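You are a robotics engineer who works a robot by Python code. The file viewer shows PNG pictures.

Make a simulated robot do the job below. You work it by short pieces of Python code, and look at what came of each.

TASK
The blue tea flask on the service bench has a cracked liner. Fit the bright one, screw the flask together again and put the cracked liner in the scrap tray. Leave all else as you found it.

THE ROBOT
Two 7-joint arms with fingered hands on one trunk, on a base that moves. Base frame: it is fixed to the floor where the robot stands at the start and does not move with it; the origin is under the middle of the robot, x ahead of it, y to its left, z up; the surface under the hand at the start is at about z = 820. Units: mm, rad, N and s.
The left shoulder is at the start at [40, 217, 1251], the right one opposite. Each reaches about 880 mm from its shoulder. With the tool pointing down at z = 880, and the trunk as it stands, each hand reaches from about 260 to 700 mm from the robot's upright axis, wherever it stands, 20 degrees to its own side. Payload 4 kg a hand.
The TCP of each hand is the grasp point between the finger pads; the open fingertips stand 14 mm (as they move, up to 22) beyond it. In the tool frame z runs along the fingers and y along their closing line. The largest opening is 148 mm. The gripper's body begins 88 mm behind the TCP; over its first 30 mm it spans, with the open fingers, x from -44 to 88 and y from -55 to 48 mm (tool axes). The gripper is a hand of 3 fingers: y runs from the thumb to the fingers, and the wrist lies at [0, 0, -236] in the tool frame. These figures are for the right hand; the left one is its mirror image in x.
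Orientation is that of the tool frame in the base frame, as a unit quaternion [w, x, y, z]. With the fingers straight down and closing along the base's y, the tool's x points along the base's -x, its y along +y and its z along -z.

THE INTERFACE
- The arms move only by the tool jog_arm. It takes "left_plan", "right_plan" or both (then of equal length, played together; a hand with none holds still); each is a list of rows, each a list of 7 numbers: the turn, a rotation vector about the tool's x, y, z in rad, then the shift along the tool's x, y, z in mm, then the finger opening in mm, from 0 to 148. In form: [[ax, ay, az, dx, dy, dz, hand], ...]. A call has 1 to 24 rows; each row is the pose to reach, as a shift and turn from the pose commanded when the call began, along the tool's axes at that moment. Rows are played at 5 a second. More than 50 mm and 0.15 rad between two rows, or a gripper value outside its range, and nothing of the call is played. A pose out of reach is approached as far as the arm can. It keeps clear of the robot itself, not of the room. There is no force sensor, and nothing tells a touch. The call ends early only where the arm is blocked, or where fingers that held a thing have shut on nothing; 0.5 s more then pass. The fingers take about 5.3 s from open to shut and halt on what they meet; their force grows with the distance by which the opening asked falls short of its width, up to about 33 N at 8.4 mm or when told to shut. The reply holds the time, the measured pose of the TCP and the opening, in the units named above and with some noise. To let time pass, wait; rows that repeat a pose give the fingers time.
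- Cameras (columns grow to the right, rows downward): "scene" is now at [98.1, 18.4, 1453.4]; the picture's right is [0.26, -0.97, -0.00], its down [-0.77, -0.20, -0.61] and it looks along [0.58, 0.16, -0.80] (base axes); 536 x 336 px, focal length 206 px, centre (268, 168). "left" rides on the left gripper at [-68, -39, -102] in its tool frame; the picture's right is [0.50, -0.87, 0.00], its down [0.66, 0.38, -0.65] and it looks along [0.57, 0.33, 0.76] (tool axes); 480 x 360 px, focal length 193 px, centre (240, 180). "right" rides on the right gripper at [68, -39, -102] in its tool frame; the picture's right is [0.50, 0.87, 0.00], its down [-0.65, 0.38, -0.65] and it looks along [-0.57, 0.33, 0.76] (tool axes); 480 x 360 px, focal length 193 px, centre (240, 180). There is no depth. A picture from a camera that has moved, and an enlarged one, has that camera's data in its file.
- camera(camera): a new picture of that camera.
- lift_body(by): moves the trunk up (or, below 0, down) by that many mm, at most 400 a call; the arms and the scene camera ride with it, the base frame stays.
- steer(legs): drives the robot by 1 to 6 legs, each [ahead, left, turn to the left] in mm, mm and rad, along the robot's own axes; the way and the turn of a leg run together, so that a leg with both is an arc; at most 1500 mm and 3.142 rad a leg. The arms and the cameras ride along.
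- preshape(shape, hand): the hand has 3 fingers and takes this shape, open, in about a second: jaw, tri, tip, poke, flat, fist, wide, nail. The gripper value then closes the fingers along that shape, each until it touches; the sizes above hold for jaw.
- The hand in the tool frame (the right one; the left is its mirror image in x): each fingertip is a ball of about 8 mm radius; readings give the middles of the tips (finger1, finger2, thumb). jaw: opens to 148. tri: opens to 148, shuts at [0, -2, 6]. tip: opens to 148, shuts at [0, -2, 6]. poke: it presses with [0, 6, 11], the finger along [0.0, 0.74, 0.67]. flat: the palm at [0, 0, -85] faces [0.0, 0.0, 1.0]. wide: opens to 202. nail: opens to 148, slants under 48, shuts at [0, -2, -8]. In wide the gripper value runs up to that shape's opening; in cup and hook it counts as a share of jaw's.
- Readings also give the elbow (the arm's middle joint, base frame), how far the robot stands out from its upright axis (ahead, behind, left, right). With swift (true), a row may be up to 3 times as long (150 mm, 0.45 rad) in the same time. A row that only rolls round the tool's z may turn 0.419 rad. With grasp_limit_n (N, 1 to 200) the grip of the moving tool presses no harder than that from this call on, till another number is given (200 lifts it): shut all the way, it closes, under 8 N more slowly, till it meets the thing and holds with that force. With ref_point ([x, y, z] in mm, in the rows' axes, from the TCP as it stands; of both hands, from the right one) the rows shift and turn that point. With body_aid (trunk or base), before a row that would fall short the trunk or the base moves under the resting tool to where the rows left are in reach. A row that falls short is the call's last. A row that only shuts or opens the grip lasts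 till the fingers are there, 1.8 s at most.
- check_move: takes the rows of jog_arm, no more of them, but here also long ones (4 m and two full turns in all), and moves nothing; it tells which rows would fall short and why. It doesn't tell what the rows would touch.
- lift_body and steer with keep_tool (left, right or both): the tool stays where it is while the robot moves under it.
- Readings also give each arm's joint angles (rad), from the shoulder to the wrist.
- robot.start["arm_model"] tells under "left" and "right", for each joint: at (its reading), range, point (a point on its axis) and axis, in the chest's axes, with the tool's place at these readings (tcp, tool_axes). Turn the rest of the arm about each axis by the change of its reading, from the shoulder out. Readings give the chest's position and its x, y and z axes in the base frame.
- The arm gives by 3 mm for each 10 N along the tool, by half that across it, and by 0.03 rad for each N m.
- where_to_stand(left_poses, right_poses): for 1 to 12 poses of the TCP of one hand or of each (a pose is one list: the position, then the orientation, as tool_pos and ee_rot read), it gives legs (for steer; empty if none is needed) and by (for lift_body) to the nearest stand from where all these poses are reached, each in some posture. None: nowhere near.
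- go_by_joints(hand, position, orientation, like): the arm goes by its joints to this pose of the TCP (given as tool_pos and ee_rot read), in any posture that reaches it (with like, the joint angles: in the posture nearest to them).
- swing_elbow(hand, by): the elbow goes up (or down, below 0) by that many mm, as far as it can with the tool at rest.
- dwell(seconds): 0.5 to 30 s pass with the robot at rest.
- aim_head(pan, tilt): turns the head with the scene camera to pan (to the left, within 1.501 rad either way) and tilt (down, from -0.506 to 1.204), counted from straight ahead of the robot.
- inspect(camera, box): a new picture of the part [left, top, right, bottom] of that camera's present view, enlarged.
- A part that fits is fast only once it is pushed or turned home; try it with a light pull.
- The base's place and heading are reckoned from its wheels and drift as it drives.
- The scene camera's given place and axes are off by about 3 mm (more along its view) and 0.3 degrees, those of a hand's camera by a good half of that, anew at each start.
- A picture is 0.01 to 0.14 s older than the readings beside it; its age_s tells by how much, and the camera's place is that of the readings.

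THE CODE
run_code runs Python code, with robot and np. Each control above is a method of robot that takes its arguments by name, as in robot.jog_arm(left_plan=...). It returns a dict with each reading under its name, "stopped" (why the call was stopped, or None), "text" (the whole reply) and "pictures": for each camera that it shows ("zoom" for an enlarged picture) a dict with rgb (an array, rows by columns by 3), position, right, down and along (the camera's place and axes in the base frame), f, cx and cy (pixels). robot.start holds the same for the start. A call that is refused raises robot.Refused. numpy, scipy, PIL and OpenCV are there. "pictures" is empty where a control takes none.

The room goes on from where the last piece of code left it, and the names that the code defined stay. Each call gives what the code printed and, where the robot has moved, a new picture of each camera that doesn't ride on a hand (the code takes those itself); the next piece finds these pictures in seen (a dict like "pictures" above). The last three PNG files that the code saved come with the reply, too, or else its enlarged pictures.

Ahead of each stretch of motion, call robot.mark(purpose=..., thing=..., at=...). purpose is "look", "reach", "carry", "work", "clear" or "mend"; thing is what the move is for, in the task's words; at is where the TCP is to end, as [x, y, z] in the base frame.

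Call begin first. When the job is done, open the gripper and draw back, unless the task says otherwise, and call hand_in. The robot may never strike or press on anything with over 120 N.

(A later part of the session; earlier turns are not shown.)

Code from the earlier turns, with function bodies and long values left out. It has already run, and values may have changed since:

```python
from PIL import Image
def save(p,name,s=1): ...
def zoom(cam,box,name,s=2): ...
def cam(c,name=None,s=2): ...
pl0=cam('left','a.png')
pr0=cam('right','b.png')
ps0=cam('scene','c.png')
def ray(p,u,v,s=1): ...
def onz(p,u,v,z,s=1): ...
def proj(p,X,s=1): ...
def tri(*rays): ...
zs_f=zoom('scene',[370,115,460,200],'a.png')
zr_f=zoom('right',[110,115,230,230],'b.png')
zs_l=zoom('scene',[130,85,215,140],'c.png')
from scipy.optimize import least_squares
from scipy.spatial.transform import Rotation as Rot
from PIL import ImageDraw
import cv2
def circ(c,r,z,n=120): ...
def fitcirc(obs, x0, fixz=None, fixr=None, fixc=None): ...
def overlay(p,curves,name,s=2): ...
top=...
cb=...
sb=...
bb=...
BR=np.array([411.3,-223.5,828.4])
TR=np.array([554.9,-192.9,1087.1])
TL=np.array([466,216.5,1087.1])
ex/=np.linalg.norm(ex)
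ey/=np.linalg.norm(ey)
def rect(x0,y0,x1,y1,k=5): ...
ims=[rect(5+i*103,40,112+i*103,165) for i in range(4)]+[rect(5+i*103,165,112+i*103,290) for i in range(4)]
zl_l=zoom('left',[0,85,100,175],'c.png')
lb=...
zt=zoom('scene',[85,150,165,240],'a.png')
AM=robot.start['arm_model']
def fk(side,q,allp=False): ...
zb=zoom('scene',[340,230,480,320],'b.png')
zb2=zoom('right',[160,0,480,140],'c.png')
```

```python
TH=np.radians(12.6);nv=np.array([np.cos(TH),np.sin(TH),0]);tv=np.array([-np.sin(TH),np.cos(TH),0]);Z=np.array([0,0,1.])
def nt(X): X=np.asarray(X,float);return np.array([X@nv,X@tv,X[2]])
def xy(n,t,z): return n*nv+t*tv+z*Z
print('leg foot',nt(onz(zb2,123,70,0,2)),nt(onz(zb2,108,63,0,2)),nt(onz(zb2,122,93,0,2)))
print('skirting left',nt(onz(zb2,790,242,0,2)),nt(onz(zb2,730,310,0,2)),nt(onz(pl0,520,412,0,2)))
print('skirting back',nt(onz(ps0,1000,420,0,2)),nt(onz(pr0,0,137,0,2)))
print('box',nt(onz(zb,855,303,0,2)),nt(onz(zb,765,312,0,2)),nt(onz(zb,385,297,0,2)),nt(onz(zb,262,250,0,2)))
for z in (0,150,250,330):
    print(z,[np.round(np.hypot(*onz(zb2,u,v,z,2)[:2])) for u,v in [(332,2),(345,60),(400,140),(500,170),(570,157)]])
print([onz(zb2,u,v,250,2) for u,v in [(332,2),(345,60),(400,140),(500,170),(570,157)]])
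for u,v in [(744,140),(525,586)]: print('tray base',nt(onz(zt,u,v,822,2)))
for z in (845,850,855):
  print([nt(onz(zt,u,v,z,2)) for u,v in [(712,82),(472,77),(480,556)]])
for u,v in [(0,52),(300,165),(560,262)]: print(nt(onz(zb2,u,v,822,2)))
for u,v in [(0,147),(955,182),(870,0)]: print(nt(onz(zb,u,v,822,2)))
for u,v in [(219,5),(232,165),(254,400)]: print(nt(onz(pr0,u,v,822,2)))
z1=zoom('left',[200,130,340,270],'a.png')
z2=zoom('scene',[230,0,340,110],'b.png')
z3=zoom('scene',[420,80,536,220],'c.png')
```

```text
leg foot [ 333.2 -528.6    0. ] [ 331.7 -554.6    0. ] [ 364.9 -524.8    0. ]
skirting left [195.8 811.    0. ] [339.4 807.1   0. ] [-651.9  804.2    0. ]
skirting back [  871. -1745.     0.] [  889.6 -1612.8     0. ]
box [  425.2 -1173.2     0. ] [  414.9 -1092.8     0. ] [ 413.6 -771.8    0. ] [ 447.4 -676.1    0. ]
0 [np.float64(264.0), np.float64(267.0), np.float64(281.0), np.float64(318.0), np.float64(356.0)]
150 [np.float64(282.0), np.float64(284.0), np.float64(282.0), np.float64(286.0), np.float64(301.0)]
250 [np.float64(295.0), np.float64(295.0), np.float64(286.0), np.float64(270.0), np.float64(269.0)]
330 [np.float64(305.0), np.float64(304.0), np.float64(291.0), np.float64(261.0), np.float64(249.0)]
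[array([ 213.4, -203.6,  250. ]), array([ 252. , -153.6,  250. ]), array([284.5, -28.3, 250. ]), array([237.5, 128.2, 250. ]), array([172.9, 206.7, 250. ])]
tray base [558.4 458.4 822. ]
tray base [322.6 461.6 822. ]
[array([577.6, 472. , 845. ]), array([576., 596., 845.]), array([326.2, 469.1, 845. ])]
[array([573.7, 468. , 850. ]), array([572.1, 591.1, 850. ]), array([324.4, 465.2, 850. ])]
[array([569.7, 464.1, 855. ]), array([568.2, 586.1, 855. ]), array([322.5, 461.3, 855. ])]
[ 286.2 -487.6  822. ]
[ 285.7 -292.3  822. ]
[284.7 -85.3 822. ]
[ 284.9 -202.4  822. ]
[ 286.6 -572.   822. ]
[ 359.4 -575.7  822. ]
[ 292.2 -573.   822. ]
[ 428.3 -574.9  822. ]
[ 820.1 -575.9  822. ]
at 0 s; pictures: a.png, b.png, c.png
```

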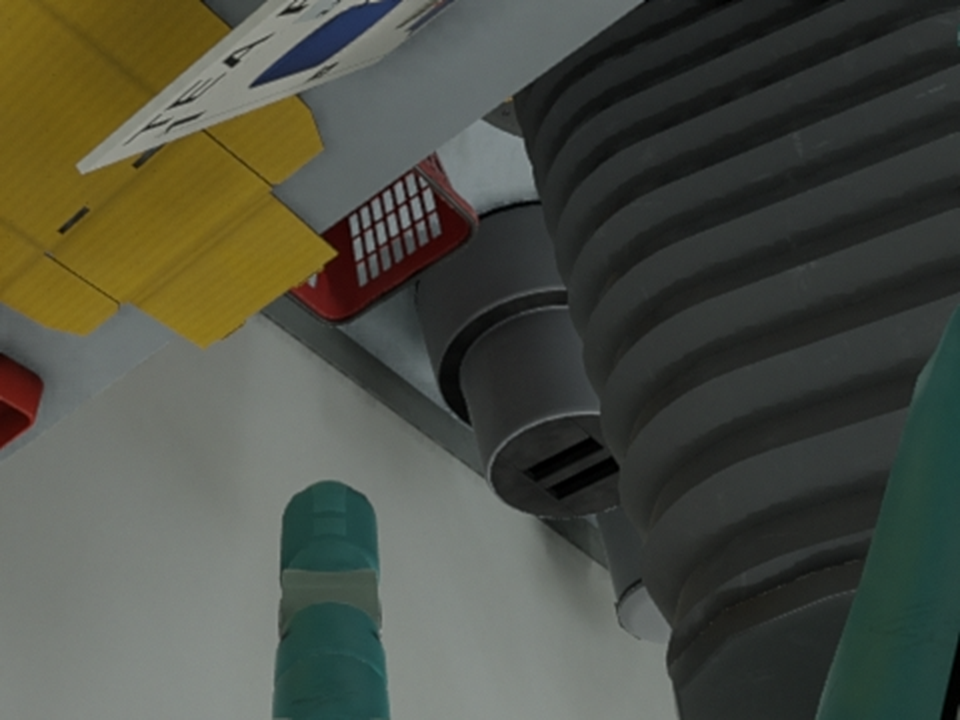

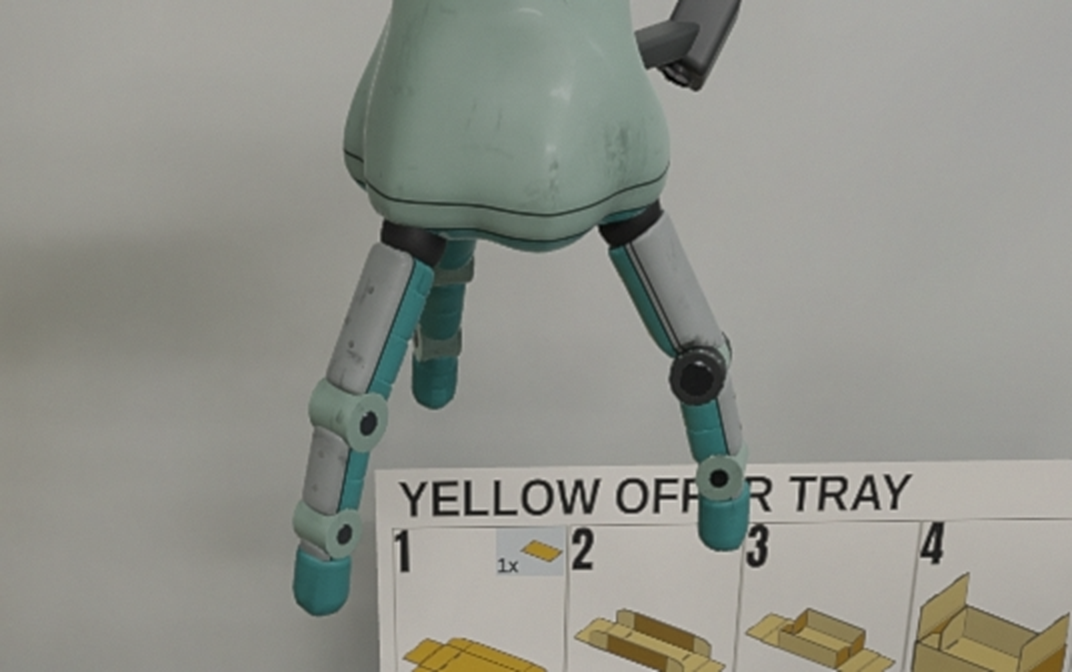

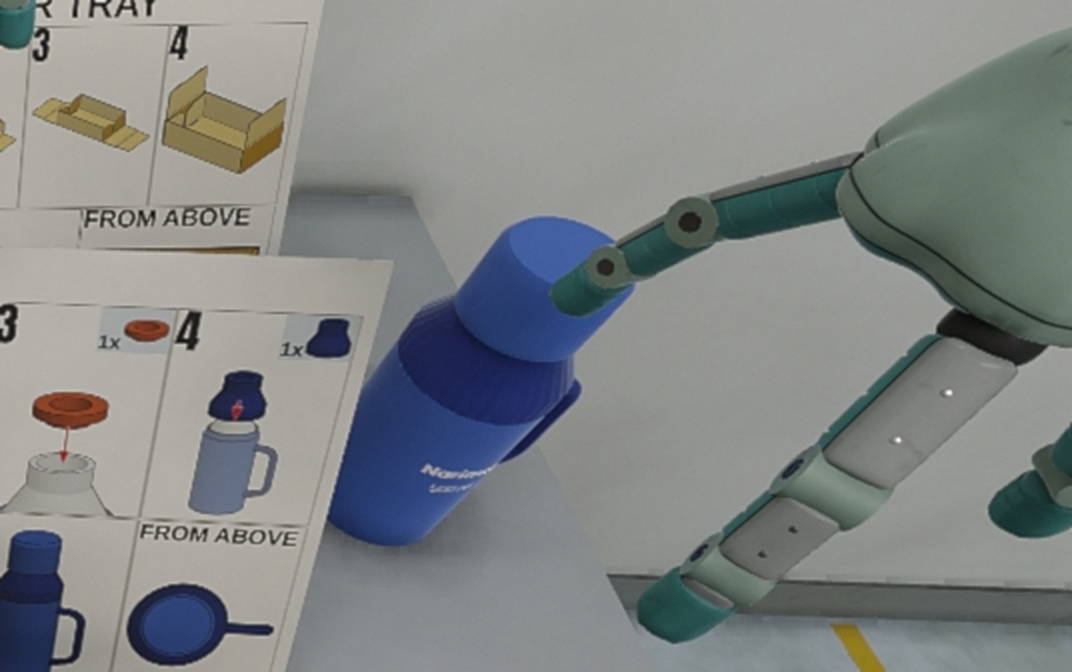

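```python
from scipy.interpolate import PchipInterpolator
from scipy.spatial.transform import Slerp
def q2R(q): return Rot.from_quat([q[1],q[2],q[3],q[0]]).as_matrix()
def R2q(R): q=Rot.from_matrix(R).as_quat(); return [q[3],q[0],q[1],q[2]]
def Rz(a): return Rot.from_rotvec([0,0,a]).as_matrix()
def meas(r,s): return np.array(r[s+'_tool_pos'],float),q2R(r[s+'_ee_rot'])
RD=np.diag([-1.,1,-1])
def Rdown(a): return Rz(a)@RD
def RsideL(h,pitch=0):
    R=np.array([[0,0,1.],[0,1,0],[-1,0,0]])
    return Rz(h)@Rot.from_rotvec([0,pitch,0]).as_matrix()@R
last=robot.start
CMD={s:[*meas(last,s),148.] for s in ('left','right')}
def sync(r,sides=('left','right')):
    for s in sides: CMD[s][0],CMD[s][1]=meas(r,s)
def path(s,wps,step=40,astep=0.13,n=None,ease=True):
    W=[tuple(CMD[s])]
    for w in wps:
        W.append((np.array(w[0],float) if w[0] is not None else W[-1][0], w[1] if w[1] is not None else W[-1][1], w[2] if len(w)>2 and w[2] is not None else W[-1][2]))
    L=[0]
    for a,b in zip(W,W[1:]):
        L.append(L[-1]+max(np.linalg.norm(a[0]-b[0])/step,Rot.from_matrix(a[1].T@b[1]).magnitude()/astep,0.5))
    P=PchipInterpolator(L,np.array([w[0] for w in W]));S=Slerp(L,Rot.from_matrix([w[1] for w in W]))
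    N=n or max(1,int(np.ceil(L[-1])))
    while True:
        v=np.ones(N)
        if ease and N>=5: v[0]=v[-1]=0.4; v[1]=v[-2]=0.8
        u=np.minimum(np.cumsum(v)/v.sum()*L[-1],L[-1])
        out=[(P(x),S(x).as_matrix(),float(np.interp(x,L,[w[2] for w in W]))) for x in u]
        A=[W[0]]+out
        if all(np.linalg.norm(a[0]-b[0])<min(49,step*1.25) and Rot.from_matrix(a[1].T@b[1]).magnitude()<0.148 for a,b in zip(A,A[1:])): return out
        N+=1
def rows(s,poses):
    p0,R0,_=CMD[s]
    return [[*map(float,Rot.from_matrix(R0.T@R).as_rotvec()),*map(float,R0.T@(p-p0)),float(g)] for p,R,g in poses]
def status(r,s):
    p,R=meas(r,s)
    print(s,'t=%.1f'%r['time'],'pos',p,'err',p-CMD[s][0],'rot err mrad',Rot.from_matrix(R@CMD[s][1].T).as_rotvec()*1000,'open',r[s+'_opening'],'q',r[s+'_joint angles'],'stopped',r['stopped'])
def play(quiet=False,**kw):
    global last
    plans={s:kw.pop(s) for s in ('left','right') if s in kw}
    N=max(len(v) for v in plans.values())
    for s in plans: plans[s]=list(plans[s])+[plans[s][-1]]*(N-len(plans[s]))
    k=int(np.ceil(N/24));m=int(np.ceil(N/k))
    for i in range(0,N,m):
        r=robot.jog_arm(**{s+'_plan':rows(s,v[i:i+m]) for s,v in plans.items()},**kw);last=r
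        for s,v in plans.items(): CMD[s]=list(v[i:i+m][-1])
        if r['stopped']:
            print('STOPPED',r['text']);break
    if not quiet:
        for s in plans: status(r,s)
    return r
def check(s,poses):
    idx=np.unique(np.linspace(0,len(poses)-1,min(24,len(poses))).round().astype(int))
    r=robot.check_move(**{s+'_plan':rows(s,[poses[i] for i in idx])});print(len(poses),'rows:',r['text'][:700]);return r
LIN=np.array([652,585,0.]);hL=np.radians(28);RL=RsideL(hL)
gL=LIN+[0,0,910]-RL@np.array([0,-15,2.])
pre=gL-RL[:,2]*95+[0,0,8]
pp=path('left',[([515,330,1150],RsideL(hL*.45,0.85)),(pre+[-15,-25,70],RsideL(hL*.9,0.2)),(pre,RL)])
check('left',pp+[(gL,RL,148)])
# swept floor for the later drive
C=[circ(xy(n,t,0),285,0) for n,t in [(0,-300),(10,-640),(90,-790)]]
overlay(pl0,C,'a.png');overlay(ps0,C,'b.png');overlay(pr0,C,'c.png')
```

```text
16 rows: left hand would fall short: row 9, 10, 11, 12, 13, 14, 15, 16 (row 9: joint 5 at its end (1 is at the shoulder); short by 43.0 mm and 0.105 rad; another posture of the arm reaches the last pose; with body_aid the robot looks for a place from which the rows are in reach)
left fingertips at the last pose, as now bent (base frame): [[628.0, 637.0, 982.0], [628.0, 637.0, 840.0], [686.0, 529.0, 911.0]]
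at 0 s; pictures: scene, a.png, b.png, c.png
```

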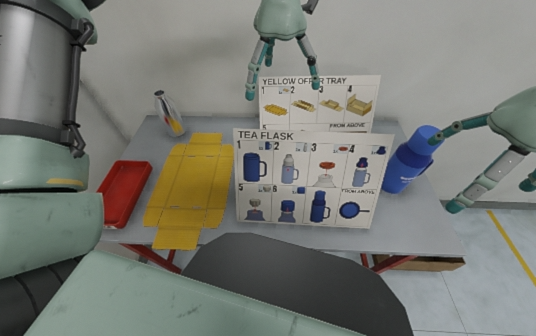

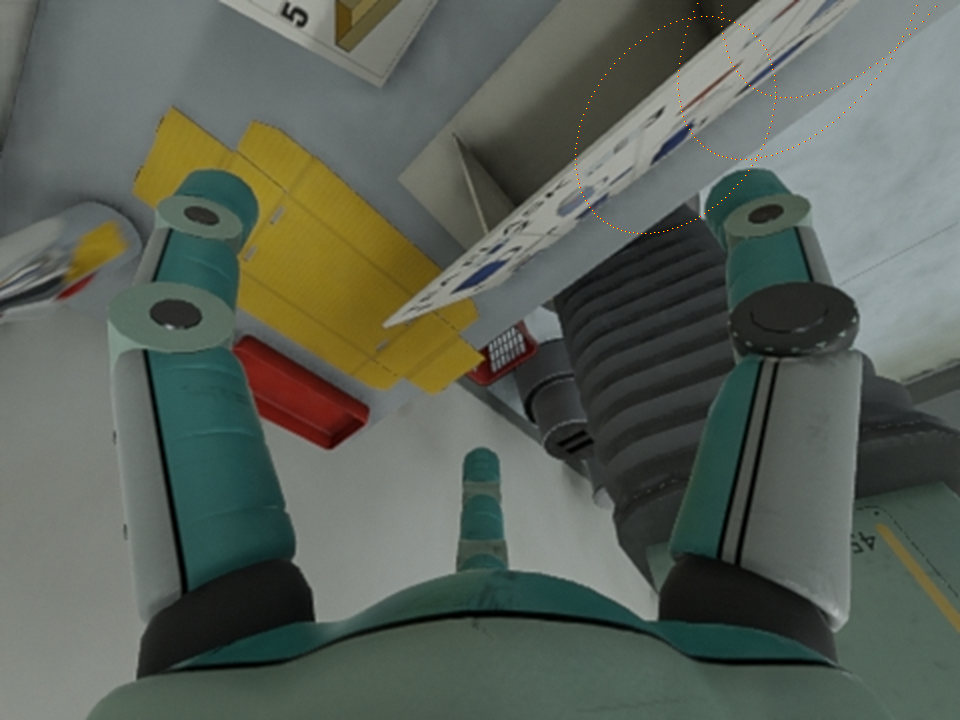

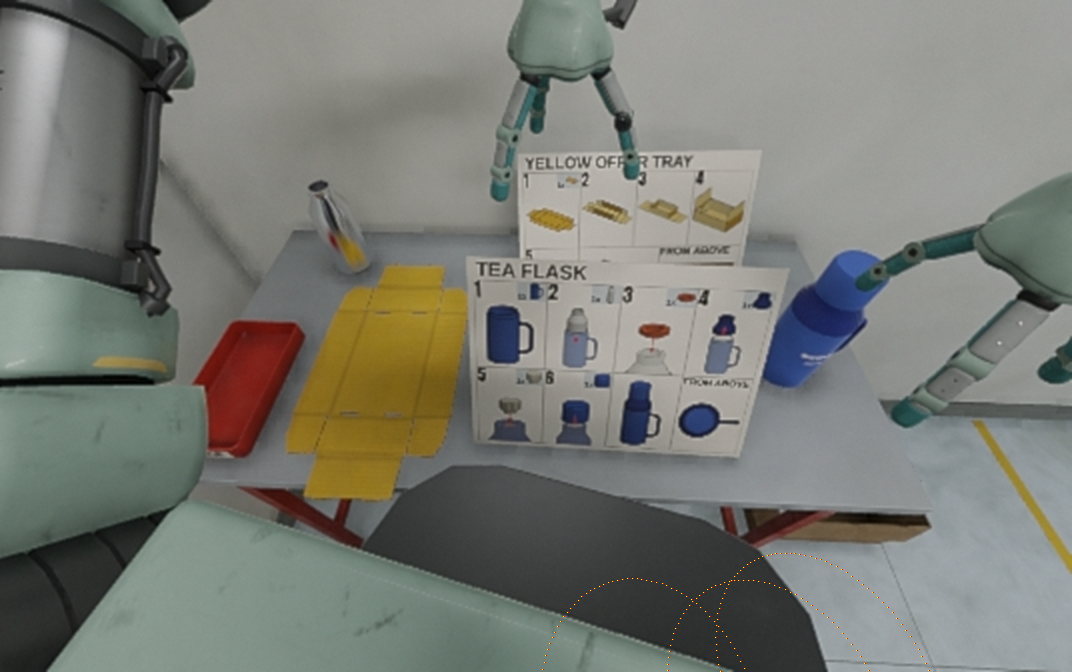

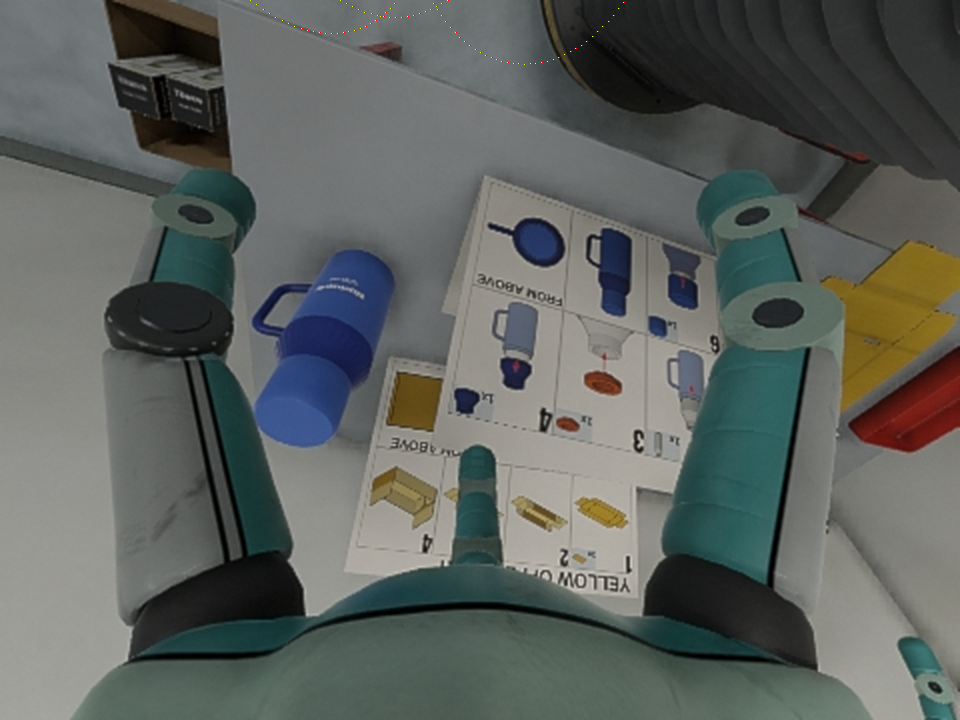

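```python
def ik(side,P,R,q0,w=0.02,elbow=None):
    rg=np.array(AM[side]['range']);q0=np.clip(q0,rg[:,0]+1e-3,rg[:,1]-1e-3)
    def f(q):
        p,RR,pts=fk(side,q,True)
        return np.r_[(p-P)/100,Rot.from_matrix(RR@R.T).as_rotvec(),w*(q-q0)]
    r=least_squares(f,q0,bounds=(rg[:,0],rg[:,1]),max_nfev=40)
    return r.x,np.linalg.norm(r.fun[:6])
def margin(side,q): rg=np.array(AM[side]['range']);return np.minimum(q-rg[:,0],rg[:,1]-q)
def tochest(P,R,base,h,z=1250):
    Rc=Rz(h);return Rc.T@(P-np.array([base[0],base[1],z]))-[5,0,0],Rc.T@R
rng=np.random.default_rng(0)
def sols(side,P,R,n=30):
    rg=np.array(AM[side]['range']);out=[]
    for i in range(n):
        q,e=ik(side,P,R,rng.uniform(rg[:,0],rg[:,1]),w=0.002)
        if e<0.01: out.append(q)
    out.sort(key=lambda q:-margin(side,q).min())
    return out
def show(side,S,k=10):
    for q in S[:k]: print([round(float(x),2) for x in q],'m %.2f'%margin(side,q).min(),'elbow',fk(side,q,True)[2][3])
B1=xy(90,-790,0);H1=TH+np.radians(60)
FL=np.array([608,-299,0.]);hH=TH+np.radians(-6);RH=RsideL(hH)
gH=FL+[0,0,903]-RH@np.array([0,-18,2.])
gA=xy(335,-525,910)-RH@np.array([0,-15,2.])
for nme,(P,R) in dict(pre=tochest(pre,RL,[0,0],0),A=tochest(gA,RH,B1,H1),H=tochest(gH,RH,B1,H1)).items():
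    print(nme,P);show('left',sols('left',P,R,24),12)
```

```text
pre [ 554.3  552.7 -332. ]
[0.63, 1.1, -1.39, 1.54, -0.41, -1.37, -2.02] m 0.98 elbow [ 152.5  529.6 -150.6]
[0.71, 1.11, -1.51, 1.54, -0.37, -1.41, -1.97] m 0.98 elbow [ 160.8  530.2 -142.4]
[0.43, 1.07, -1.09, 1.53, 1.93, 1.26, 0.29] m 0.93 elbow [ 131.1  524.7 -174. ]
[0.75, 1.11, -1.58, 1.53, 1.97, 1.43, 0.38] m 0.89 elbow [ 165.5  530.3 -138. ]
[0.16, 0.94, -0.59, 1.54, -0.69, -1.01, -2.42] m 0.58 elbow [  96.   501.4 -222.5]
[1.06, 1.07, -2.05, 1.54, -0.18, -1.59, -1.73] m 0.52 elbow [ 202.1  524.9 -107.4]
[0.05, 0.34, 0.32, 1.54, -0.59, -0.25, 2.58] m 0.42 elbow [  83.3  347.7 -338.2]
[0.17, 0.11, 0.63, 1.53, -2.49, 0.27, -2.36] m 0.37 elbow [ 122.9  275.1 -350.2]
[0.43, -0.11, 1.09, 1.53, 1.2, -0.68, 0.31] m 0.29 elbow [ 201.6  203.1 -325.2]
[1.2, 1.02, -2.28, 1.53, 2.06, 1.67, 0.53] m 0.28 elbow [224.  517.1 -92.2]
[1.0, -0.14, 1.95, 1.54, 1.18, -1.4, -0.05] m 0.26 elbow [ 336.7  193.1 -205.7]
[0.07, 0.3, 0.37, 1.53, 2.6, 0.22, -0.89] m 0.26 elbow [  87.9  335.9 -341.8]
A [ 359.9  -71.7 -340. ]
[0.74, 0.61, -1.78, 1.95, 1.48, 0.58, 0.5] m 0.56 elbow [ 244.6  402.2 -236. ]
[0.62, 0.62, -1.62, 1.95, 1.47, 0.44, 0.53] m 0.56 elbow [ 218.   405.6 -254.7]
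[0.73, 0.61, -1.77, 1.95, 1.48, 0.57, 0.5] m 0.56 elbow [ 242.1  402.7 -237.9]
[0.76, 0.61, -1.81, 1.95, 1.48, 0.61, 0.5] m 0.56 elbow [ 249.4  401.1 -232.6]
[0.43, 0.61, -1.35, 1.95, 1.4, 0.2, 0.63] m 0.56 elbow [ 172.7  401.7 -284.3]
[0.3, 0.57, -1.17, 1.95, 0.88, 0.05, 1.17] m 0.56 elbow [ 142.6  392.4 -302.5]
[0.29, 0.57, -1.15, 1.95, 0.5, 0.04, 1.54] m 0.56 elbow [ 138.8  390.8 -304.8]
[0.74, 0.61, -1.79, 1.95, -1.36, -0.59, -2.34] m 0.56 elbow [ 245.4  402.1 -235.5]
[0.78, 0.6, -1.83, 1.95, -1.34, -0.63, -2.33] m 0.56 elbow [ 252.9  400.2 -230. ]
[0.94, 0.55, -2.07, 1.95, -1.21, -0.86, -2.23] m 0.49 elbow [ 291.3  384.3 -200.8]
[-0.21, -0.07, -0.18, 1.95, 1.68, -1.19, 0.54] m 0.34 elbow [ -11.   187.7 -361.5]
[-0.08, 0.28, -0.56, 1.95, -1.81, 0.63, -2.99] m 0.01 elbow [  34.9  302.6 -355.5]
H [ 546.3 -187.5 -347. ]
[0.87, 0.16, -1.57, 1.15, 0.73, 0.42, 1.58] m 0.56 elbow [ 315.1  244.4 -233.8]
[0.9, 0.16, -1.64, 1.15, -2.07, -0.45, -1.41] m 0.56 elbow [ 321.5  244.1 -225.9]
[0.83, 0.16, -1.5, 1.15, 0.58, 0.38, 1.69] m 0.56 elbow [ 307.7  244.  -242.4]
[0.97, 0.15, -1.77, 1.15, -1.85, -0.54, -1.49] m 0.55 elbow [ 333.4  241.6 -210.4]
[1.01, 0.14, -1.85, 1.15, -1.73, -0.6, -1.51] m 0.54 elbow [ 340.5  238.7 -200.2]
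[0.72, 0.14, -1.28, 1.15, -0.01, 0.32, 2.15] m 0.54 elbow [ 285.   238.  -266.2]
[0.52, 0.01, -0.81, 1.15, 2.18, -0.51, 0.02] m 0.42 elbow [ 234.6  200.4 -306. ]
[0.81, 0.15, -1.46, 1.15, -2.47, -0.36, -1.2] m 0.39 elbow [ 303.7  243.5 -246.9]
[0.49, -0.01, -0.74, 1.15, 2.09, -0.56, 0.08] m 0.39 elbow [ 227.4  192.  -309.9]
[0.6, 0.08, -1.01, 1.15, -0.8, 0.38, 2.7] m 0.30 elbow [ 256.2  220.8 -291.2]
[0.37, -0.22, -0.29, 1.15, 1.72, -0.93, 0.25] m 0.18 elbow [ 191.   127.4 -318.3]
[0.36, -0.24, -0.26, 1.15, 1.7, -0.95, 0.26] m 0.16 elbow [ 189.2  122.5 -317.7]
at 0 s; pictures: none, as the robot has not moved
```

```python
q0=np.array(last['left_joint angles']);ch=np.array(last['chest position'])
tips=np.array([[71,41,6],[-71,41,6],[0,-82,6.]])
for P,R in [(pre+[-10,-10,60],RsideL(hL,0.12)),(np.array([560,520,1120.]),RsideL(hL,0.3))]:
  for like in ([0.9,1.1,-1.7,1.54,-0.37,-1.3,-1.97],[0.9,1.11,-1.7,1.53,1.97,1.43,0.38]):
    q1,e=ik('left',*tochest(P,R,[0,0],0),np.array(like),w=0.005);print('target',P,np.round(q1,2).tolist(),e)
    for s in np.linspace(0,1,9):
        p,RR,pts=fk('left',q0+(q1-q0)*s,True);p=p+ch;T=np.array([nt(p+RR@t) for t in tips])
        a=CMD['left'][0];d=(P-a)/np.linalg.norm(P-a)
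        print(' ',nt(p),'tips tmin,zmin,nmax',T[:,1].min().round(),T[:,2].min().round(),T[:,0].max().round(),'off line %.0f'%np.linalg.norm(np.cross(p-a,d)),'wrist',nt(pts[5]+ch))
```

```text
target [549.3 542.7 978. ] [0.96, 1.26, -1.67, 1.83, -0.12, -1.4, -2.16] 2.141727564721961e-05
  [ 523.7   -2.  1221.6] tips tmin,zmin,nmax -82.0 1215.0 602.0 off line 7 wrist [ 521.9   -1.1 1457.3]
  [ 546.3  -34.  1167. ] tips tmin,zmin,nmax -106.0 1142.0 628.0 off line 61 wrist [ 553.2   38.7 1391.1]
  [ 567.1  -61.5 1133.9] tips tmin,zmin,nmax -120.0 1086.0 649.0 off line 108 wrist [ 571.2   80.5 1322. ]
  [ 599.   -67.3 1117.4] tips tmin,zmin,nmax -114.0 1051.0 681.0 off line 136 wrist [ 575.7  124.1 1253. ]
  [ 644.   -37.4 1103.7] tips tmin,zmin,nmax -82.0 1027.0 723.0 off line 155 wrist [ 566.8  169.  1187.2]
  [ 690.1   34.4 1079.6] tips tmin,zmin,nmax -18.0 999.0 757.0 off line 164 wrist [ 545.8  214.6 1127.4]
  [ 716.6  144.  1042.5] tips tmin,zmin,nmax 77.0 961.0 762.0 off line 148 wrist [ 514.2  260.  1076.2]
  [ 705.9  276.2 1002.8] tips tmin,zmin,nmax 198.0 922.0 727.0 off line 94 wrist [ 474.2  304.5 1035.4]
  [654.  409.3 978.2] tips tmin,zmin,nmax 332.0 907.0 682.0 off line 0 wrist [ 428.4  347.2 1006.5]
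target [549.3 542.7 978. ] [0.98, 1.26, -1.69, 1.83, 2.23, 1.41, 0.19] 2.1503991799318648e-05
  [ 523.7   -2.  1221.6] tips tmin,zmin,nmax -82.0 1215.0 602.0 off line 7 wrist [ 521.9   -1.1 1457.3]
  [ 432.   -15.7 1196.7] tips tmin,zmin,nmax -96.0 1146.0 488.0 off line 97 wrist [ 553.2   38.8 1391.4]
  [ 378.4  -23.2 1235.7] tips tmin,zmin,nmax -99.0 1160.0 404.0 off line 139 wrist [ 571.3   80.8 1322.5]
  [ 389.7  -12.7 1299.9] tips tmin,zmin,nmax -82.0 1231.0 434.0 off line 140 wrist [ 575.8  124.4 1253.7]
  [ 462.8   25.7 1343. ] tips tmin,zmin,nmax -40.0 1311.0 508.0 off line 135 wrist [ 567.   169.3 1187.9]
  [ 567.1   95.6 1330.3] tips tmin,zmin,nmax 29.0 1295.0 617.0 off line 151 wrist [ 546.1  214.8 1128.1]
  [ 657.6  192.4 1251.2] tips tmin,zmin,nmax 120.0 1217.0 710.0 off line 154 wrist [ 514.5  260.2 1076.7]
  [ 693.6  303.2 1122.3] tips tmin,zmin,nmax 224.0 1071.0 720.0 off line 107 wrist [ 474.4  304.6 1035.6]
  [654.  409.3 978.2] tips tmin,zmin,nmax 332.0 907.0 682.0 off line 0 wrist [ 428.4  347.2 1006.3]
target [ 560.  520. 1120.] [1.32, 1.39, -1.51, 2.09, 0.54, -1.39, -2.73] 6.992163256444916e-05
  [ 523.7   -2.  1221.6] tips tmin,zmin,nmax -82.0 1215.0 602.0 off line 7 wrist [ 521.9   -1.1 1457.3]
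  [ 523.5  -41.4 1196.1] tips tmin,zmin,nmax -108.0 1167.0 605.0 off line 30 wrist [ 539.5   42.7 1415.7]
  [ 527.7  -75.2 1203.8] tips tmin,zmin,nmax -121.0 1148.0 607.0 off line 36 wrist [ 548.5   87.  1373.5]
  [ 553.7  -83.  1234. ] tips tmin,zmin,nmax -113.0 1159.0 633.0 off line 48 wrist [ 549.   131.2 1332.3]
  [ 604.1  -50.4 1262.3] tips tmin,zmin,nmax -80.0 1181.0 679.0 off line 94 wrist [ 541.2  174.6 1293.7]
  [ 663.5   25.4 1265.3] tips tmin,zmin,nmax -18.0 1184.0 726.0 off line 134 wrist [ 525.6  216.5 1259. ]
  [ 705.5  135.2 1233.8] tips tmin,zmin,nmax 71.0 1152.0 746.0 off line 137 wrist [ 503.2  256.1 1229.6]
  [ 706.9  261.6 1177.7] tips tmin,zmin,nmax 184.0 1097.0 727.0 off line 90 wrist [ 475.   292.5 1206.3]
  [ 659.5  384.8 1120.2] tips tmin,zmin,nmax 307.0 1051.0 687.0 off line 0 wrist [ 442.4  325.1 1189.9]
target [ 560.  520. 1120.] [1.77, 1.37, -2.04, 2.09, 2.86, 1.38, -0.24] 0.012900523311870584
  [ 523.7   -2.  1221.6] tips tmin,zmin,nmax -82.0 1215.0 602.0 off line 7 wrist [ 521.9   -1.1 1457.3]
  [ 417.5  -10.  1229. ] tips tmin,zmin,nmax -90.0 1178.0 476.0 off line 104 wrist [ 537.6   46.3 1423.8]
  [ 353.   -12.9 1303.5] tips tmin,zmin,nmax -87.0 1225.0 375.0 off line 178 wrist [ 545.8   93.1 1388.2]
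  [ 359.6    5.5 1406.1] tips tmin,zmin,nmax -61.0 1331.0 405.0 off line 239 wrist [ 546.2  138.6 1351.3]
  [ 436.2   56.4 1485.1] tips tmin,zmin,nmax -4.0 1444.0 492.0 off line 288 wrist [ 539.   182.2 1314.4]
  [ 550.7  139.2 1497.2] tips tmin,zmin,nmax 79.0 1474.0 601.0 off line 306 wrist [ 524.3  223.2 1278.5]
  [ 653.1  238.9 1424.8] tips tmin,zmin,nmax 172.0 1394.0 689.0 off line 267 wrist [ 502.7  260.8 1244.7]
  [ 697.   329.7 1284.5] tips tmin,zmin,nmax 254.0 1233.0 722.0 off line 160 wrist [ 474.9  294.6 1213.9]
  [ 659.4  384.7 1120. ] tips tmin,zmin,nmax 307.0 1050.0 687.0 off line 0 wrist [ 441.7  324.  1186.8]
at 0 s; pictures: none, as the robot has not moved
```

```python
def qpath(side,qs,ch,h=0,n=30):
    qs=np.array(qs);L=np.r_[0,np.cumsum(np.linalg.norm(np.diff(qs,axis=0),axis=1))]
    Q=PchipInterpolator(L,qs)(np.linspace(0,L[-1],n+1)[1:]);out=[]
    for q in Q:
        p,R=fk(side,q);out.append((Rz(h)@p+ch,Rot.from_matrix(Rz(h)@R).as_matrix()))
    return out
qpre,e=ik('left',*tochest(pre,RL,[0,0],0),np.array([0.9,1.1,-1.8,1.54,-0.3,-1.5,-1.85]),w=0.005)
good=[]
for yaw in (-0.1,-0.3,-0.5,-0.7):
  for pit in (0.4,0.7):
    Rm=RsideL(yaw,pit);wm=np.array([400,440,1270.])
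    pp=path('left',[(wm+Rm[:,2]*236,Rm),(pre+[5,-35,45],RsideL(hL*.7,0.12)),(pre,RL)])
    print(yaw,pit,nt(wm+Rm[:,2]*236),end=' ');r=check('left',pp+[(gL,RL,148)])
print(r.keys())
```

```text
-0.1 0.4 [ 692.7  273.8 1178.1] 19 rows: left hand would fall short: row 12, 13, 14, 15, 16, 17, 18, 19 (row 12: joint 5 at its end (1 is at the shoulder); short by 5.0 mm and 0.017 rad; another posture of the arm reaches the last pose; with body_aid the robot looks for a place from which the rows are in reach)
left fingertips at the last pose, as now bent (base frame): [[628.0, 637.0, 982.0], [628.0, 637.0, 840.0], [686.0, 529.0, 911.0]]
-0.1 0.7 [ 657.7  285.4 1118. ] 18 rows: left hand would fall short: row 12, 13, 14, 15, 16, 17, 18 (row 12: joint 5 at its end (1 is at the shoulder); short by 9.0 mm and 0.07 rad; another posture of the arm reaches the last pose; with body_aid the robot looks for a place from which the rows are in reach)
left fingertips at the last pose, as now bent (base frame): [[628.0, 637.0, 982.0], [628.0, 637.0, 840.0], [686.0, 529.0, 911.0]]
-0.3 0.4 [ 675.   234.2 1178.1] 20 rows: left hand would fall short: row 14, 15, 16, 17 (row 14: joint 5 at its end (1 is at the shoulder); short by 15.0 mm and 0.035 rad; another posture of the arm reaches the last pose; with body_aid the robot looks for a place from which the rows are in reach)
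left fingertips at the last pose, as now bent (base frame): [[628.0, 637.0, 982.0], [628.0, 637.0, 840.0], [686.0, 529.0, 911.0]]
-0.3 0.7 [ 643.   252.5 1118. ] 17 rows: left hand would fall short: row 11, 12, 13, 14, 15, 16, 17 (row 11: joint 5 at its end (1 is at the shoulder); short by 5.0 mm and 0.017 rad; another posture of the arm reaches the last pose; with body_aid the robot looks for a place from which the rows are in reach)
left fingertips at the last pose, as now bent (base frame): [[628.0, 637.0, 982.0], [628.0, 637.0, 840.0], [686.0, 529.0, 911.0]]
-0.5 0.4 [ 649.8  198.8 1178.1] 20 rows: every row is in reach
left fingertips at the last pose, as now bent (base frame): [[628.0, 637.0, 982.0], [628.0, 637.0, 840.0], [686.0, 529.0, 911.0]]
-0.5 0.7 [ 622.1  223.1 1118. ] 18 rows: every row is in reach
left fingertips at the last pose, as now bent (base frame): [[628.0, 637.0, 982.0], [628.0, 637.0, 840.0], [686.0, 529.0, 911.0]]
-0.7 0.4 [ 618.1  169.2 1178.1] 22 rows: every row is in reach
left fingertips at the last pose, as now bent (base frame): [[628.0, 637.0, 982.0], [628.0, 637.0, 840.0], [686.0, 529.0, 911.0]]
-0.7 0.7 [ 595.7  198.5 1118. ] 21 rows: every row is in reach
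left fingertips at the last pose, as now bent (base frame): [[628.0, 637.0, 982.0], [628.0, 637.0, 840.0], [686.0, 529.0, 911.0]]
dict_keys(['stopped', 'text', 'every row is in reach', 'left fingertips at the last pose, as now bent (base frame)', 'pictures'])
at 0 s; pictures: scene
```

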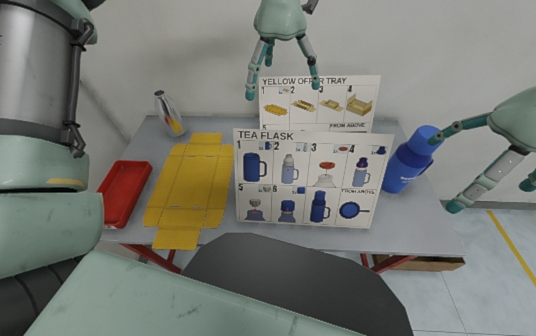

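```python
TZ=822.
def handpts(s,g):
    r=g/2+8;P=[];
    for a in np.radians([30,150,270]):
        e=np.array([np.cos(a),np.sin(a),0])
        kn=40+(r-40)*0.55+(0 if r>80 else 8)
        for rr,z,rad in [(r,10,8),(r,-8,9.5),((r+kn)/2,-25,9.5),(kn,-42,11),((kn+40)/2,-64,11)]: P.append([*(e*rr+[0,0,z]),rad])
    m=1 if s=='right' else -1
    P+=[[0,0,-125,52],[0,0,-160,45],[0,0,-200,45],[0,0,-236,55],[m*70,-40,-108,25]]
    return np.array(P)
def quad(a,b,c,k=25):
    a,b,c=map(np.array,(a,b,c));u=np.linspace(0,1,k)
    return (a+u[:,None,None]*(b-a)+u[None,:,None]*(c-a)).reshape(-1,3)
CARD1=quad(xy(350,-308,822),xy(350,112,822),xy(500,-308,1088),45)
CARD2=quad(xy(650,-368,822),xy(622,56,822),xy(795,-356,1090),45)
CYL={'flask':(FL,46,TZ,1068),'liner':(LIN,37,TZ,1018)}
from scipy.spatial import cKDTree
KD={'card1':cKDTree(CARD1),'card2':cKDTree(CARD2)}
def clear(s,poses,skip=()):
    out={}
    for p,R,g in poses:
        H=handpts(s,g);W=p+H[:,:3]@R.T;rad=H[:,3]
        d={k:(t.query(W)[0]-rad).min() for k,t in KD.items()}
        d['table']=(W[:,2]-rad-TZ).min()
        for k,(c,r,z0,z1) in CYL.items():
            if k in skip: continue
            dr=np.hypot(W[:,0]-c[0],W[:,1]-c[1])-r;dz=W[:,2]-z1
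            d[k]=(np.where((dr>0)&(dz>0),np.hypot(dr,dz),np.maximum(dr,dz))-rad).min()
        for k,v in d.items(): out[k]=min(out.get(k,1e9),round(float(v)))
    print('clear',out)
Rm=RsideL(-0.58,0.62);wm=np.array([400,450,1270.])
pp=path('left',[(wm+Rm[:,2]*236,Rm),(pre+[5,-35,45],RsideL(hL*.7,0.12)),(pre,RL)])
check('left',pp+[(gL,RL,148)]);clear('left',pp)
```

```text
19 rows: every row is in reach
left fingertips at the last pose, as now bent (base frame): [[628.0, 637.0, 982.0], [628.0, 637.0, 840.0], [686.0, 529.0, 911.0]]
clear {'card1': 77, 'card2': 153, 'table': 15, 'flask': 329, 'liner': 44}
at 0 s; pictures: scene
```

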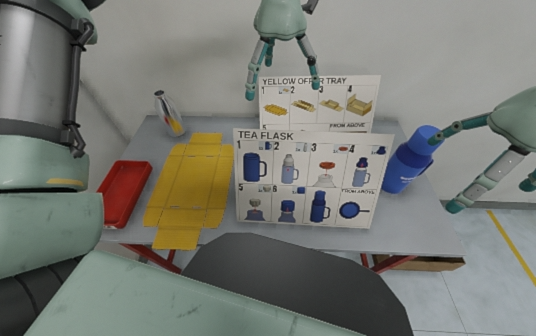

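```python
pre=gL-RL[:,2]*95+[0,0,20]
pp=path('left',[(wm+Rm[:,2]*236,Rm),(pre+[5,-35,45],RsideL(hL*.7,0.12)),(pre,RL)],n=23)
r=check('left',pp+[(gL,RL,148)])
if 'every row' in r['text']:
    robot.mark(purpose='reach',thing='bright liner',at=gL.tolist())
    r=play(left=pp);print(r['text'])
    pl1=cam('left','a.png');zs1=zoom('scene',[130,80,230,170],'b.png')
```

```text
24 rows: left hand would fall short: row 19, 20 (row 19: joint 5 at its end (1 is at the shoulder); short by 25.0 mm and 0.105 rad; another posture of the arm reaches the last pose; with body_aid the robot looks for a place from which the rows are in reach)
left fingertips at the last pose, as now bent (base frame): [[628.0, 637.0, 982.0], [628.0, 637.0, 840.0], [686.0, 529.0, 911.0]]
at 0 s; pictures: scene
```

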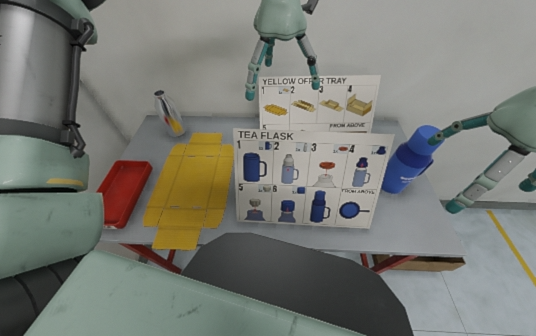

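```python
def sim(side,poses,q,base=(0,0),h=0,z=1250):
    Q=[]
    for p,R,g in poses:
        q,e=ik(side,*tochest(p,R,base,h,z),np.array(q),w=0.02);Q.append(q)
    return np.array(Q)
Q=sim('left',pp,q0);print(np.round(Q[::2],2).tolist())
for yaw,pit,wz in [(-0.7,0.4,1270),(-0.8,0.5,1270),(-0.7,0.3,1200),(-0.6,0.2,1200),(-0.6,0.2,1270),(-0.7,0.6,1200),(-0.5,0.3,1150),(-0.7,0.1,1200)]:
    Rm=RsideL(yaw,pit);wm=np.array([400,480,wz*1.]);res=[]
    for n in (21,22,23):
        pp=path('left',[(wm+Rm[:,2]*236,Rm),(pre+[5,-35,45],RsideL(hL*.7,0.12)),(pre,RL)],n=n)
        idx=np.unique(np.linspace(0,len(pp)-1,min(23,len(pp))).round().astype(int))
        r=robot.check_move(left_plan=rows('left',[pp[i] for i in idx]+[(gL,RL,148)]));res.append(r['text'][:70])
    Q=sim('left',pp,q0)
    print(yaw,pit,wz,len(pp),res,'minq6',Q[:,5].min().round(2),np.round(Q[-1],2).tolist());clear('left',pp)
```

```text
[[2.12, 0.42, -1.83, 1.47, -1.72, 1.93, -1.23], [2.1, 0.61, -1.79, 1.66, -1.8, 1.77, -1.22], [2.06, 0.82, -1.77, 1.82, -1.89, 1.58, -1.26], [1.98, 1.03, -1.74, 1.92, -1.94, 1.35, -1.36], [1.87, 1.21, -1.71, 1.95, -1.9, 1.06, -1.52], [1.73, 1.36, -1.7, 1.9, -1.68, 0.73, -1.81], [1.61, 1.44, -1.71, 1.98, -2.12, 0.53, -1.32], [1.25, 1.47, -1.5, 2.02, -2.86, 0.51, -0.61], [0.03, 0.92, 0.08, 2.01, -2.86, 0.85, -1.36], [0.18, 0.25, 0.56, 1.91, -2.86, 1.01, -2.21], [0.2, 0.1, 0.66, 1.75, -2.78, 0.65, -2.27], [0.18, 0.11, 0.63, 1.57, -2.6, 0.31, -2.27]]
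-0.7 0.4 1270 23 ['every row is in reach\nleft fingertips at the last pose, as now bent (b', 'every row is in reach\nleft fingertips at the last pose, as now bent (b', 'every row is in reach\nleft fingertips at the last pose, as now bent (b'] minq6 0.27 [0.15, 0.15, 0.58, 1.57, -2.73, 0.27, -2.08]
clear {'card1': 83, 'card2': 170, 'table': 27, 'flask': 325, 'liner': 47}
-0.8 0.5 1270 23 ['every row is in reach\nleft fingertips at the last pose, as now bent (b', 'every row is in reach\nleft fingertips at the last pose, as now bent (b', 'every row is in reach\nleft fingertips at the last pose, as now bent (b'] minq6 0.27 [0.15, 0.14, 0.58, 1.57, -2.72, 0.28, -2.08]
clear {'card1': 77, 'card2': 173, 'table': 27, 'flask': 326, 'liner': 47}
-0.7 0.3 1200 23 ['every row is in reach\nleft fingertips at the last pose, as now bent (b', 'every row is in reach\nleft fingertips at the last pose, as now bent (b', 'every row is in reach\nleft fingertips at the last pose, as now bent (b'] minq6 -1.56 [1.03, 1.11, -1.95, 1.57, -0.21, -1.56, -1.8]
clear {'card1': 70, 'card2': 154, 'table': 27, 'flask': 324, 'liner': 47}
-0.6 0.2 1200 23 ['every row is in reach\nleft fingertips at the last pose, as now bent (b', 'every row is in reach\nleft fingertips at the last pose, as now bent (b', 'every row is in reach\nleft fingertips at the last pose, as now bent (b'] minq6 -1.52 [0.95, 1.12, -1.84, 1.57, -0.25, -1.52, -1.85]
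clear {'card1': 82, 'card2': 160, 'table': 27, 'flask': 324, 'liner': 48}
-0.6 0.2 1270 23 ['every row is in reach\nleft fingertips at the last pose, as now bent (b', 'every row is in reach\nleft fingertips at the last pose, as now bent (b', 'every row is in reach\nleft fingertips at the last pose, as now bent (b'] minq6 0.25 [0.15, 0.15, 0.58, 1.57, -2.74, 0.27, -2.07]
clear {'card1': 92, 'card2': 173, 'table': 27, 'flask': 324, 'liner': 47}
-0.7 0.6 1200 23 ['every row is in reach\nleft fingertips at the last pose, as now bent (b', 'every row is in reach\nleft fingertips at the last pose, as now bent (b', 'every row is in reach\nleft fingertips at the last pose, as now bent (b'] minq6 0.24 [0.16, 0.14, 0.59, 1.57, -2.7, 0.28, -2.12]
clear {'card1': 35, 'card2': 131, 'table': 27, 'flask': 325, 'liner': 48}
-0.5 0.3 1150 23 ['every row is in reach\nleft fingertips at the last pose, as now bent (b', 'every row is in reach\nleft fingertips at the last pose, as now bent (b', 'every row is in reach\nleft fingertips at the last pose, as now bent (b'] minq6 -1.65 [1.21, 1.06, -2.24, 1.57, -0.09, -1.65, -1.66]
clear {'card1': 62, 'card2': 123, 'table': 27, 'flask': 324, 'liner': 48}
-0.7 0.1 1200 23 ['every row is in reach\nleft fingertips at the last pose, as now bent (b', 'every row is in reach\nleft fingertips at the last pose, as now bent (b', 'every row is in reach\nleft fingertips at the last pose, as now bent (b'] minq6 -1.28 [0.47, 1.1, -1.14, 1.57, -0.46, -1.28, -2.15]
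clear {'card1': 78, 'card2': 164, 'table': 27, 'flask': 323, 'liner': 47}
at 0 s; pictures: scene
```

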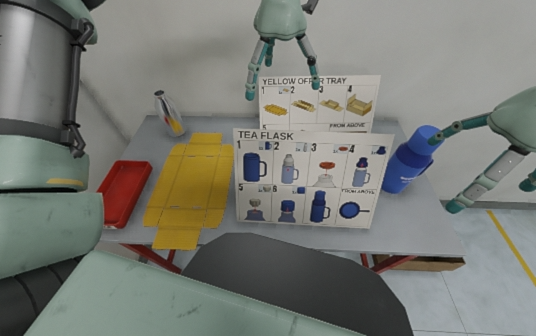

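```python
Rm=RsideL(-0.6,0.2);wm=np.array([400,480,1200.])
pp=path('left',[(wm+Rm[:,2]*236,Rm),(pre+[5,-35,45],RsideL(hL*.7,0.12)),(pre,RL)],n=22)
r=check('left',pp+[(gL,RL,148)])
if 'every row' in r['text']:
    robot.mark(purpose='reach',thing='bright liner',at=gL.tolist())
    r=play(left=pp);print(r['text'])
    pl1=cam('left','a.png');zs1=zoom('scene',[130,80,230,170],'b.png')
```

```text
23 rows: every row is in reach
left fingertips at the last pose, as now bent (base frame): [[628.0, 637.0, 982.0], [628.0, 637.0, 840.0], [686.0, 529.0, 911.0]]
left t=6.3 pos [558.9 553.6 930.1] err [-0.4  0.9  0.1] rot err mrad [-1.  -1.7 -1.8] open 148.0 q [1.07, 1.112, -2.014, 1.59, -0.19, -1.585, -1.768] stopped None
time: 6.3
left_tool_pos: [558.9, 553.6, 930.1]
left_ee_rot: [0.687, -0.171, 0.686, 0.17]
left_opening: 148.0
left_shape: jaw
left_fingertips: [[-71.5, 41.3, 5.6], [70.9, 41.2, 6.4], [-0.1, -81.6, 6.4]]
left_joint angles: [1.07, 1.112, -2.014, 1.59, -0.19, -1.585, -1.768]
left_elbow: [196.4, 531.8, 1150.2]
right_tool_pos: [375.8, -249.9, 1178.9]
right_ee_rot: [-0.001, 0.0, 1.0, 0.0]
right_opening: 147.7
right_shape: jaw
right_fingertips: [[71.4, 40.9, 6.1], [-71.1, 41.6, 6.2], [-0.2, -82.2, 5.5]]
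right_joint angles: [-0.374, 2.517, 0.492, 2.128, -1.182, 1.293, 2.002]
right_elbow: [174.3, -418.3, 1526.3]
left joints allow a turn about the tool's z of: [1.571, -6.283]
trunk travel left (down, up): [-421.0, 85.0]
robot x, y, heading: [-1.0, 1.4, 0.004]
stands out: [612.0, 276.0, 606.0, 494.0]
chest position: [3.5, 0.8, 1250.4]
chest axes: [[1.0, 0.0, -0.0034], [0.0, 1.0, -0.0008], [0.0034, 0.0008, 1.0]]
head pan, tilt: [0.26, 0.916]
at 6 s; pictures: scene, a.png, b.png
```

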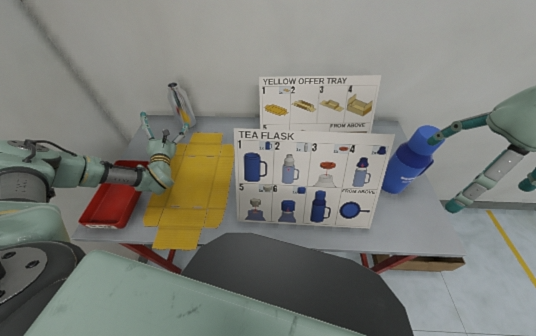

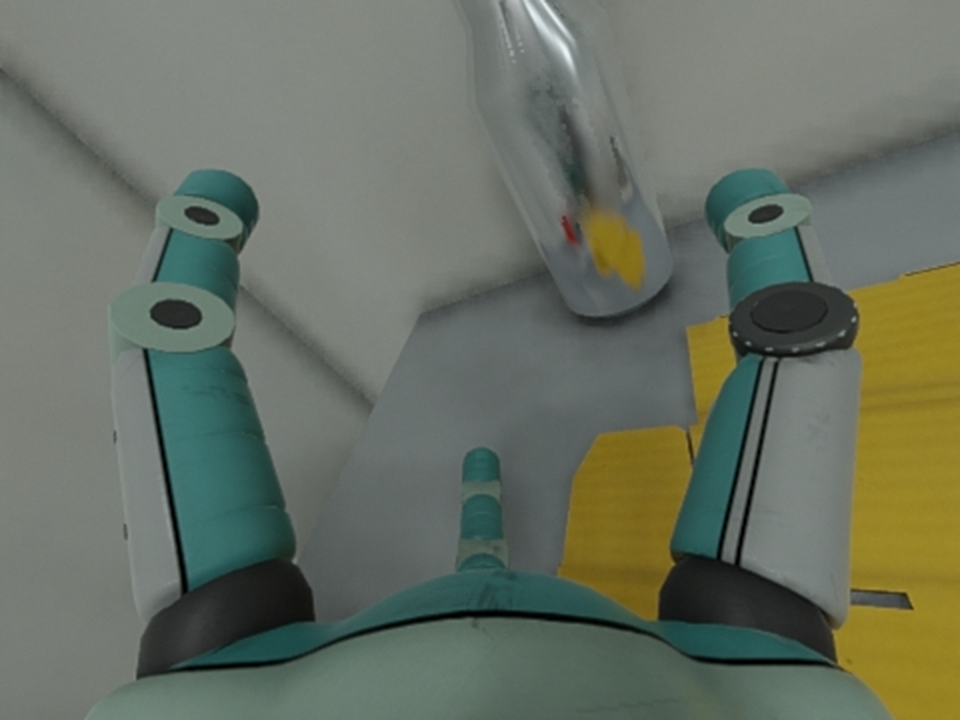

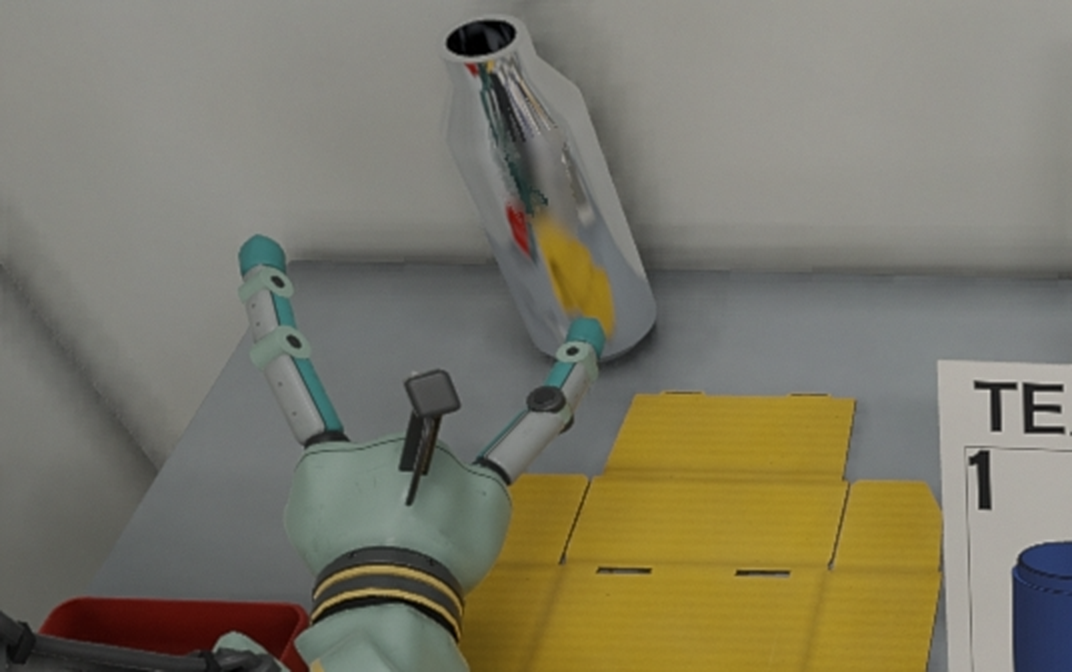

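```python
zl1=zoom('left',[215,0,355,170],'a.png')
print(fitcirc([(zs_l,2,[(492,605),(520,625),(570,633),(630,620),(680,585),(699,545)])],[665,595,832,37],fixz=832))
print(fitcirc([(zl_l,2,[(335,131),(380,131),(450,155),(510,200),(555,260),(565,315)])],[665,595,832,37],fixz=832))
print(fitcirc([(zs1,2,[(530,340),(550,355),(610,358),(640,342),(656,318)])],[665,595,832,37],fixz=832))
print(fitcirc([(pl1,2,[(575,313),(600,317),(630,310),(658,293),(672,268)])],[665,595,832,37],fixz=832))
print('bore',fitcirc([(zs1,2,[(446,42),(460,26),(490,19),(516,32),(503,49),(470,57)])],[665,595,1016,17.5],fixz=1016))
print('bore0',fitcirc([(zs_l,2,[(313,110),(330,83),(385,66),(425,72),(436,90),(415,118),(360,133),(325,127)])],[665,595,1016,17.5],fixz=1016))
ps1=cam('scene')
Image.fromarray(((ps0['rgb'].astype(float)+ps1['rgb'])/2).astype('uint8')).resize((1608,1008),Image.LANCZOS).save('b.png')
for p,R,g in pp[8:]: print(p,[np.round(p+R@t) for t in tips])
```

```text
(array([650.1, 579.3, 832. ,  37.2]), 0.15)
(array([650.5, 592.1, 832. ,  37.3]), 0.19)
(array([-835496.6, -428396.5,     832. ,  939789.3]), 11.4)
(array([-287316.9, -163645.9,     832. ,  331525. ]), 9.36)
bore (array([ 710.9,  562.9, 1016. ,   17.6]), 0.17)
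bore0 (array([ 651.6,  581.1, 1016. ,   17.8]), 0.25)
[ 584.5  277.7 1182. ] [array([ 568.,  324., 1116.]), array([ 644.,  300., 1234.]), array([ 555.,  201., 1186.])]
[ 587.8  298.9 1174. ] [array([ 581.,  344., 1105.]), array([ 642.,  321., 1231.]), array([ 554.,  224., 1177.])]
[ 589.9  320.3 1165.4] [array([ 593.,  363., 1095.]), array([ 638.,  342., 1228.]), array([ 553.,  247., 1167.])]
[ 590.8  341.9 1156.3] [array([ 604.,  381., 1085.]), array([ 633.,  364., 1223.]), array([ 550.,  270., 1156.])]
[ 590.5  363.7 1145.5] [array([ 604.,  403., 1075.]), array([ 628.,  390., 1214.]), array([ 555.,  290., 1144.])]
[ 588.5  385.9 1128.8] [array([ 598.,  427., 1058.]), array([ 621.,  416., 1198.]), array([ 563.,  308., 1127.])]
[ 585.2  408.5 1107.1] [array([ 590.,  450., 1037.]), array([ 613.,  443., 1176.]), array([ 570.,  328., 1105.])]
[ 581.   431.3 1081.7] [array([ 581.,  473., 1011.]), array([ 603.,  469., 1151.]), array([ 576.,  349., 1080.])]
[ 576.3  454.4 1053.8] [array([572., 496., 983.]), array([ 593.,  495., 1124.]), array([ 582.,  372., 1052.])]
[ 571.5  477.6 1024.6] [array([563., 518., 954.]), array([ 582.,  520., 1094.]), array([ 587.,  397., 1023.])]
[567.1 500.9 995.4] [array([554., 540., 924.]), array([ 571.,  544., 1065.]), array([593., 423., 994.])]
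[563.4 524.2 967.1] [array([548., 562., 896.]), array([ 561.,  567., 1037.]), array([599., 450., 966.])]
[560.7 543.2 942.6] [array([546., 582., 872.]), array([ 550.,  584., 1013.]), array([602., 472., 942.])]
[559.3 552.7 930. ] [array([545., 592., 859.]), array([ 545.,  592., 1001.]), array([603., 483., 930.])]
at 6 s; pictures: a.png, b.png
```

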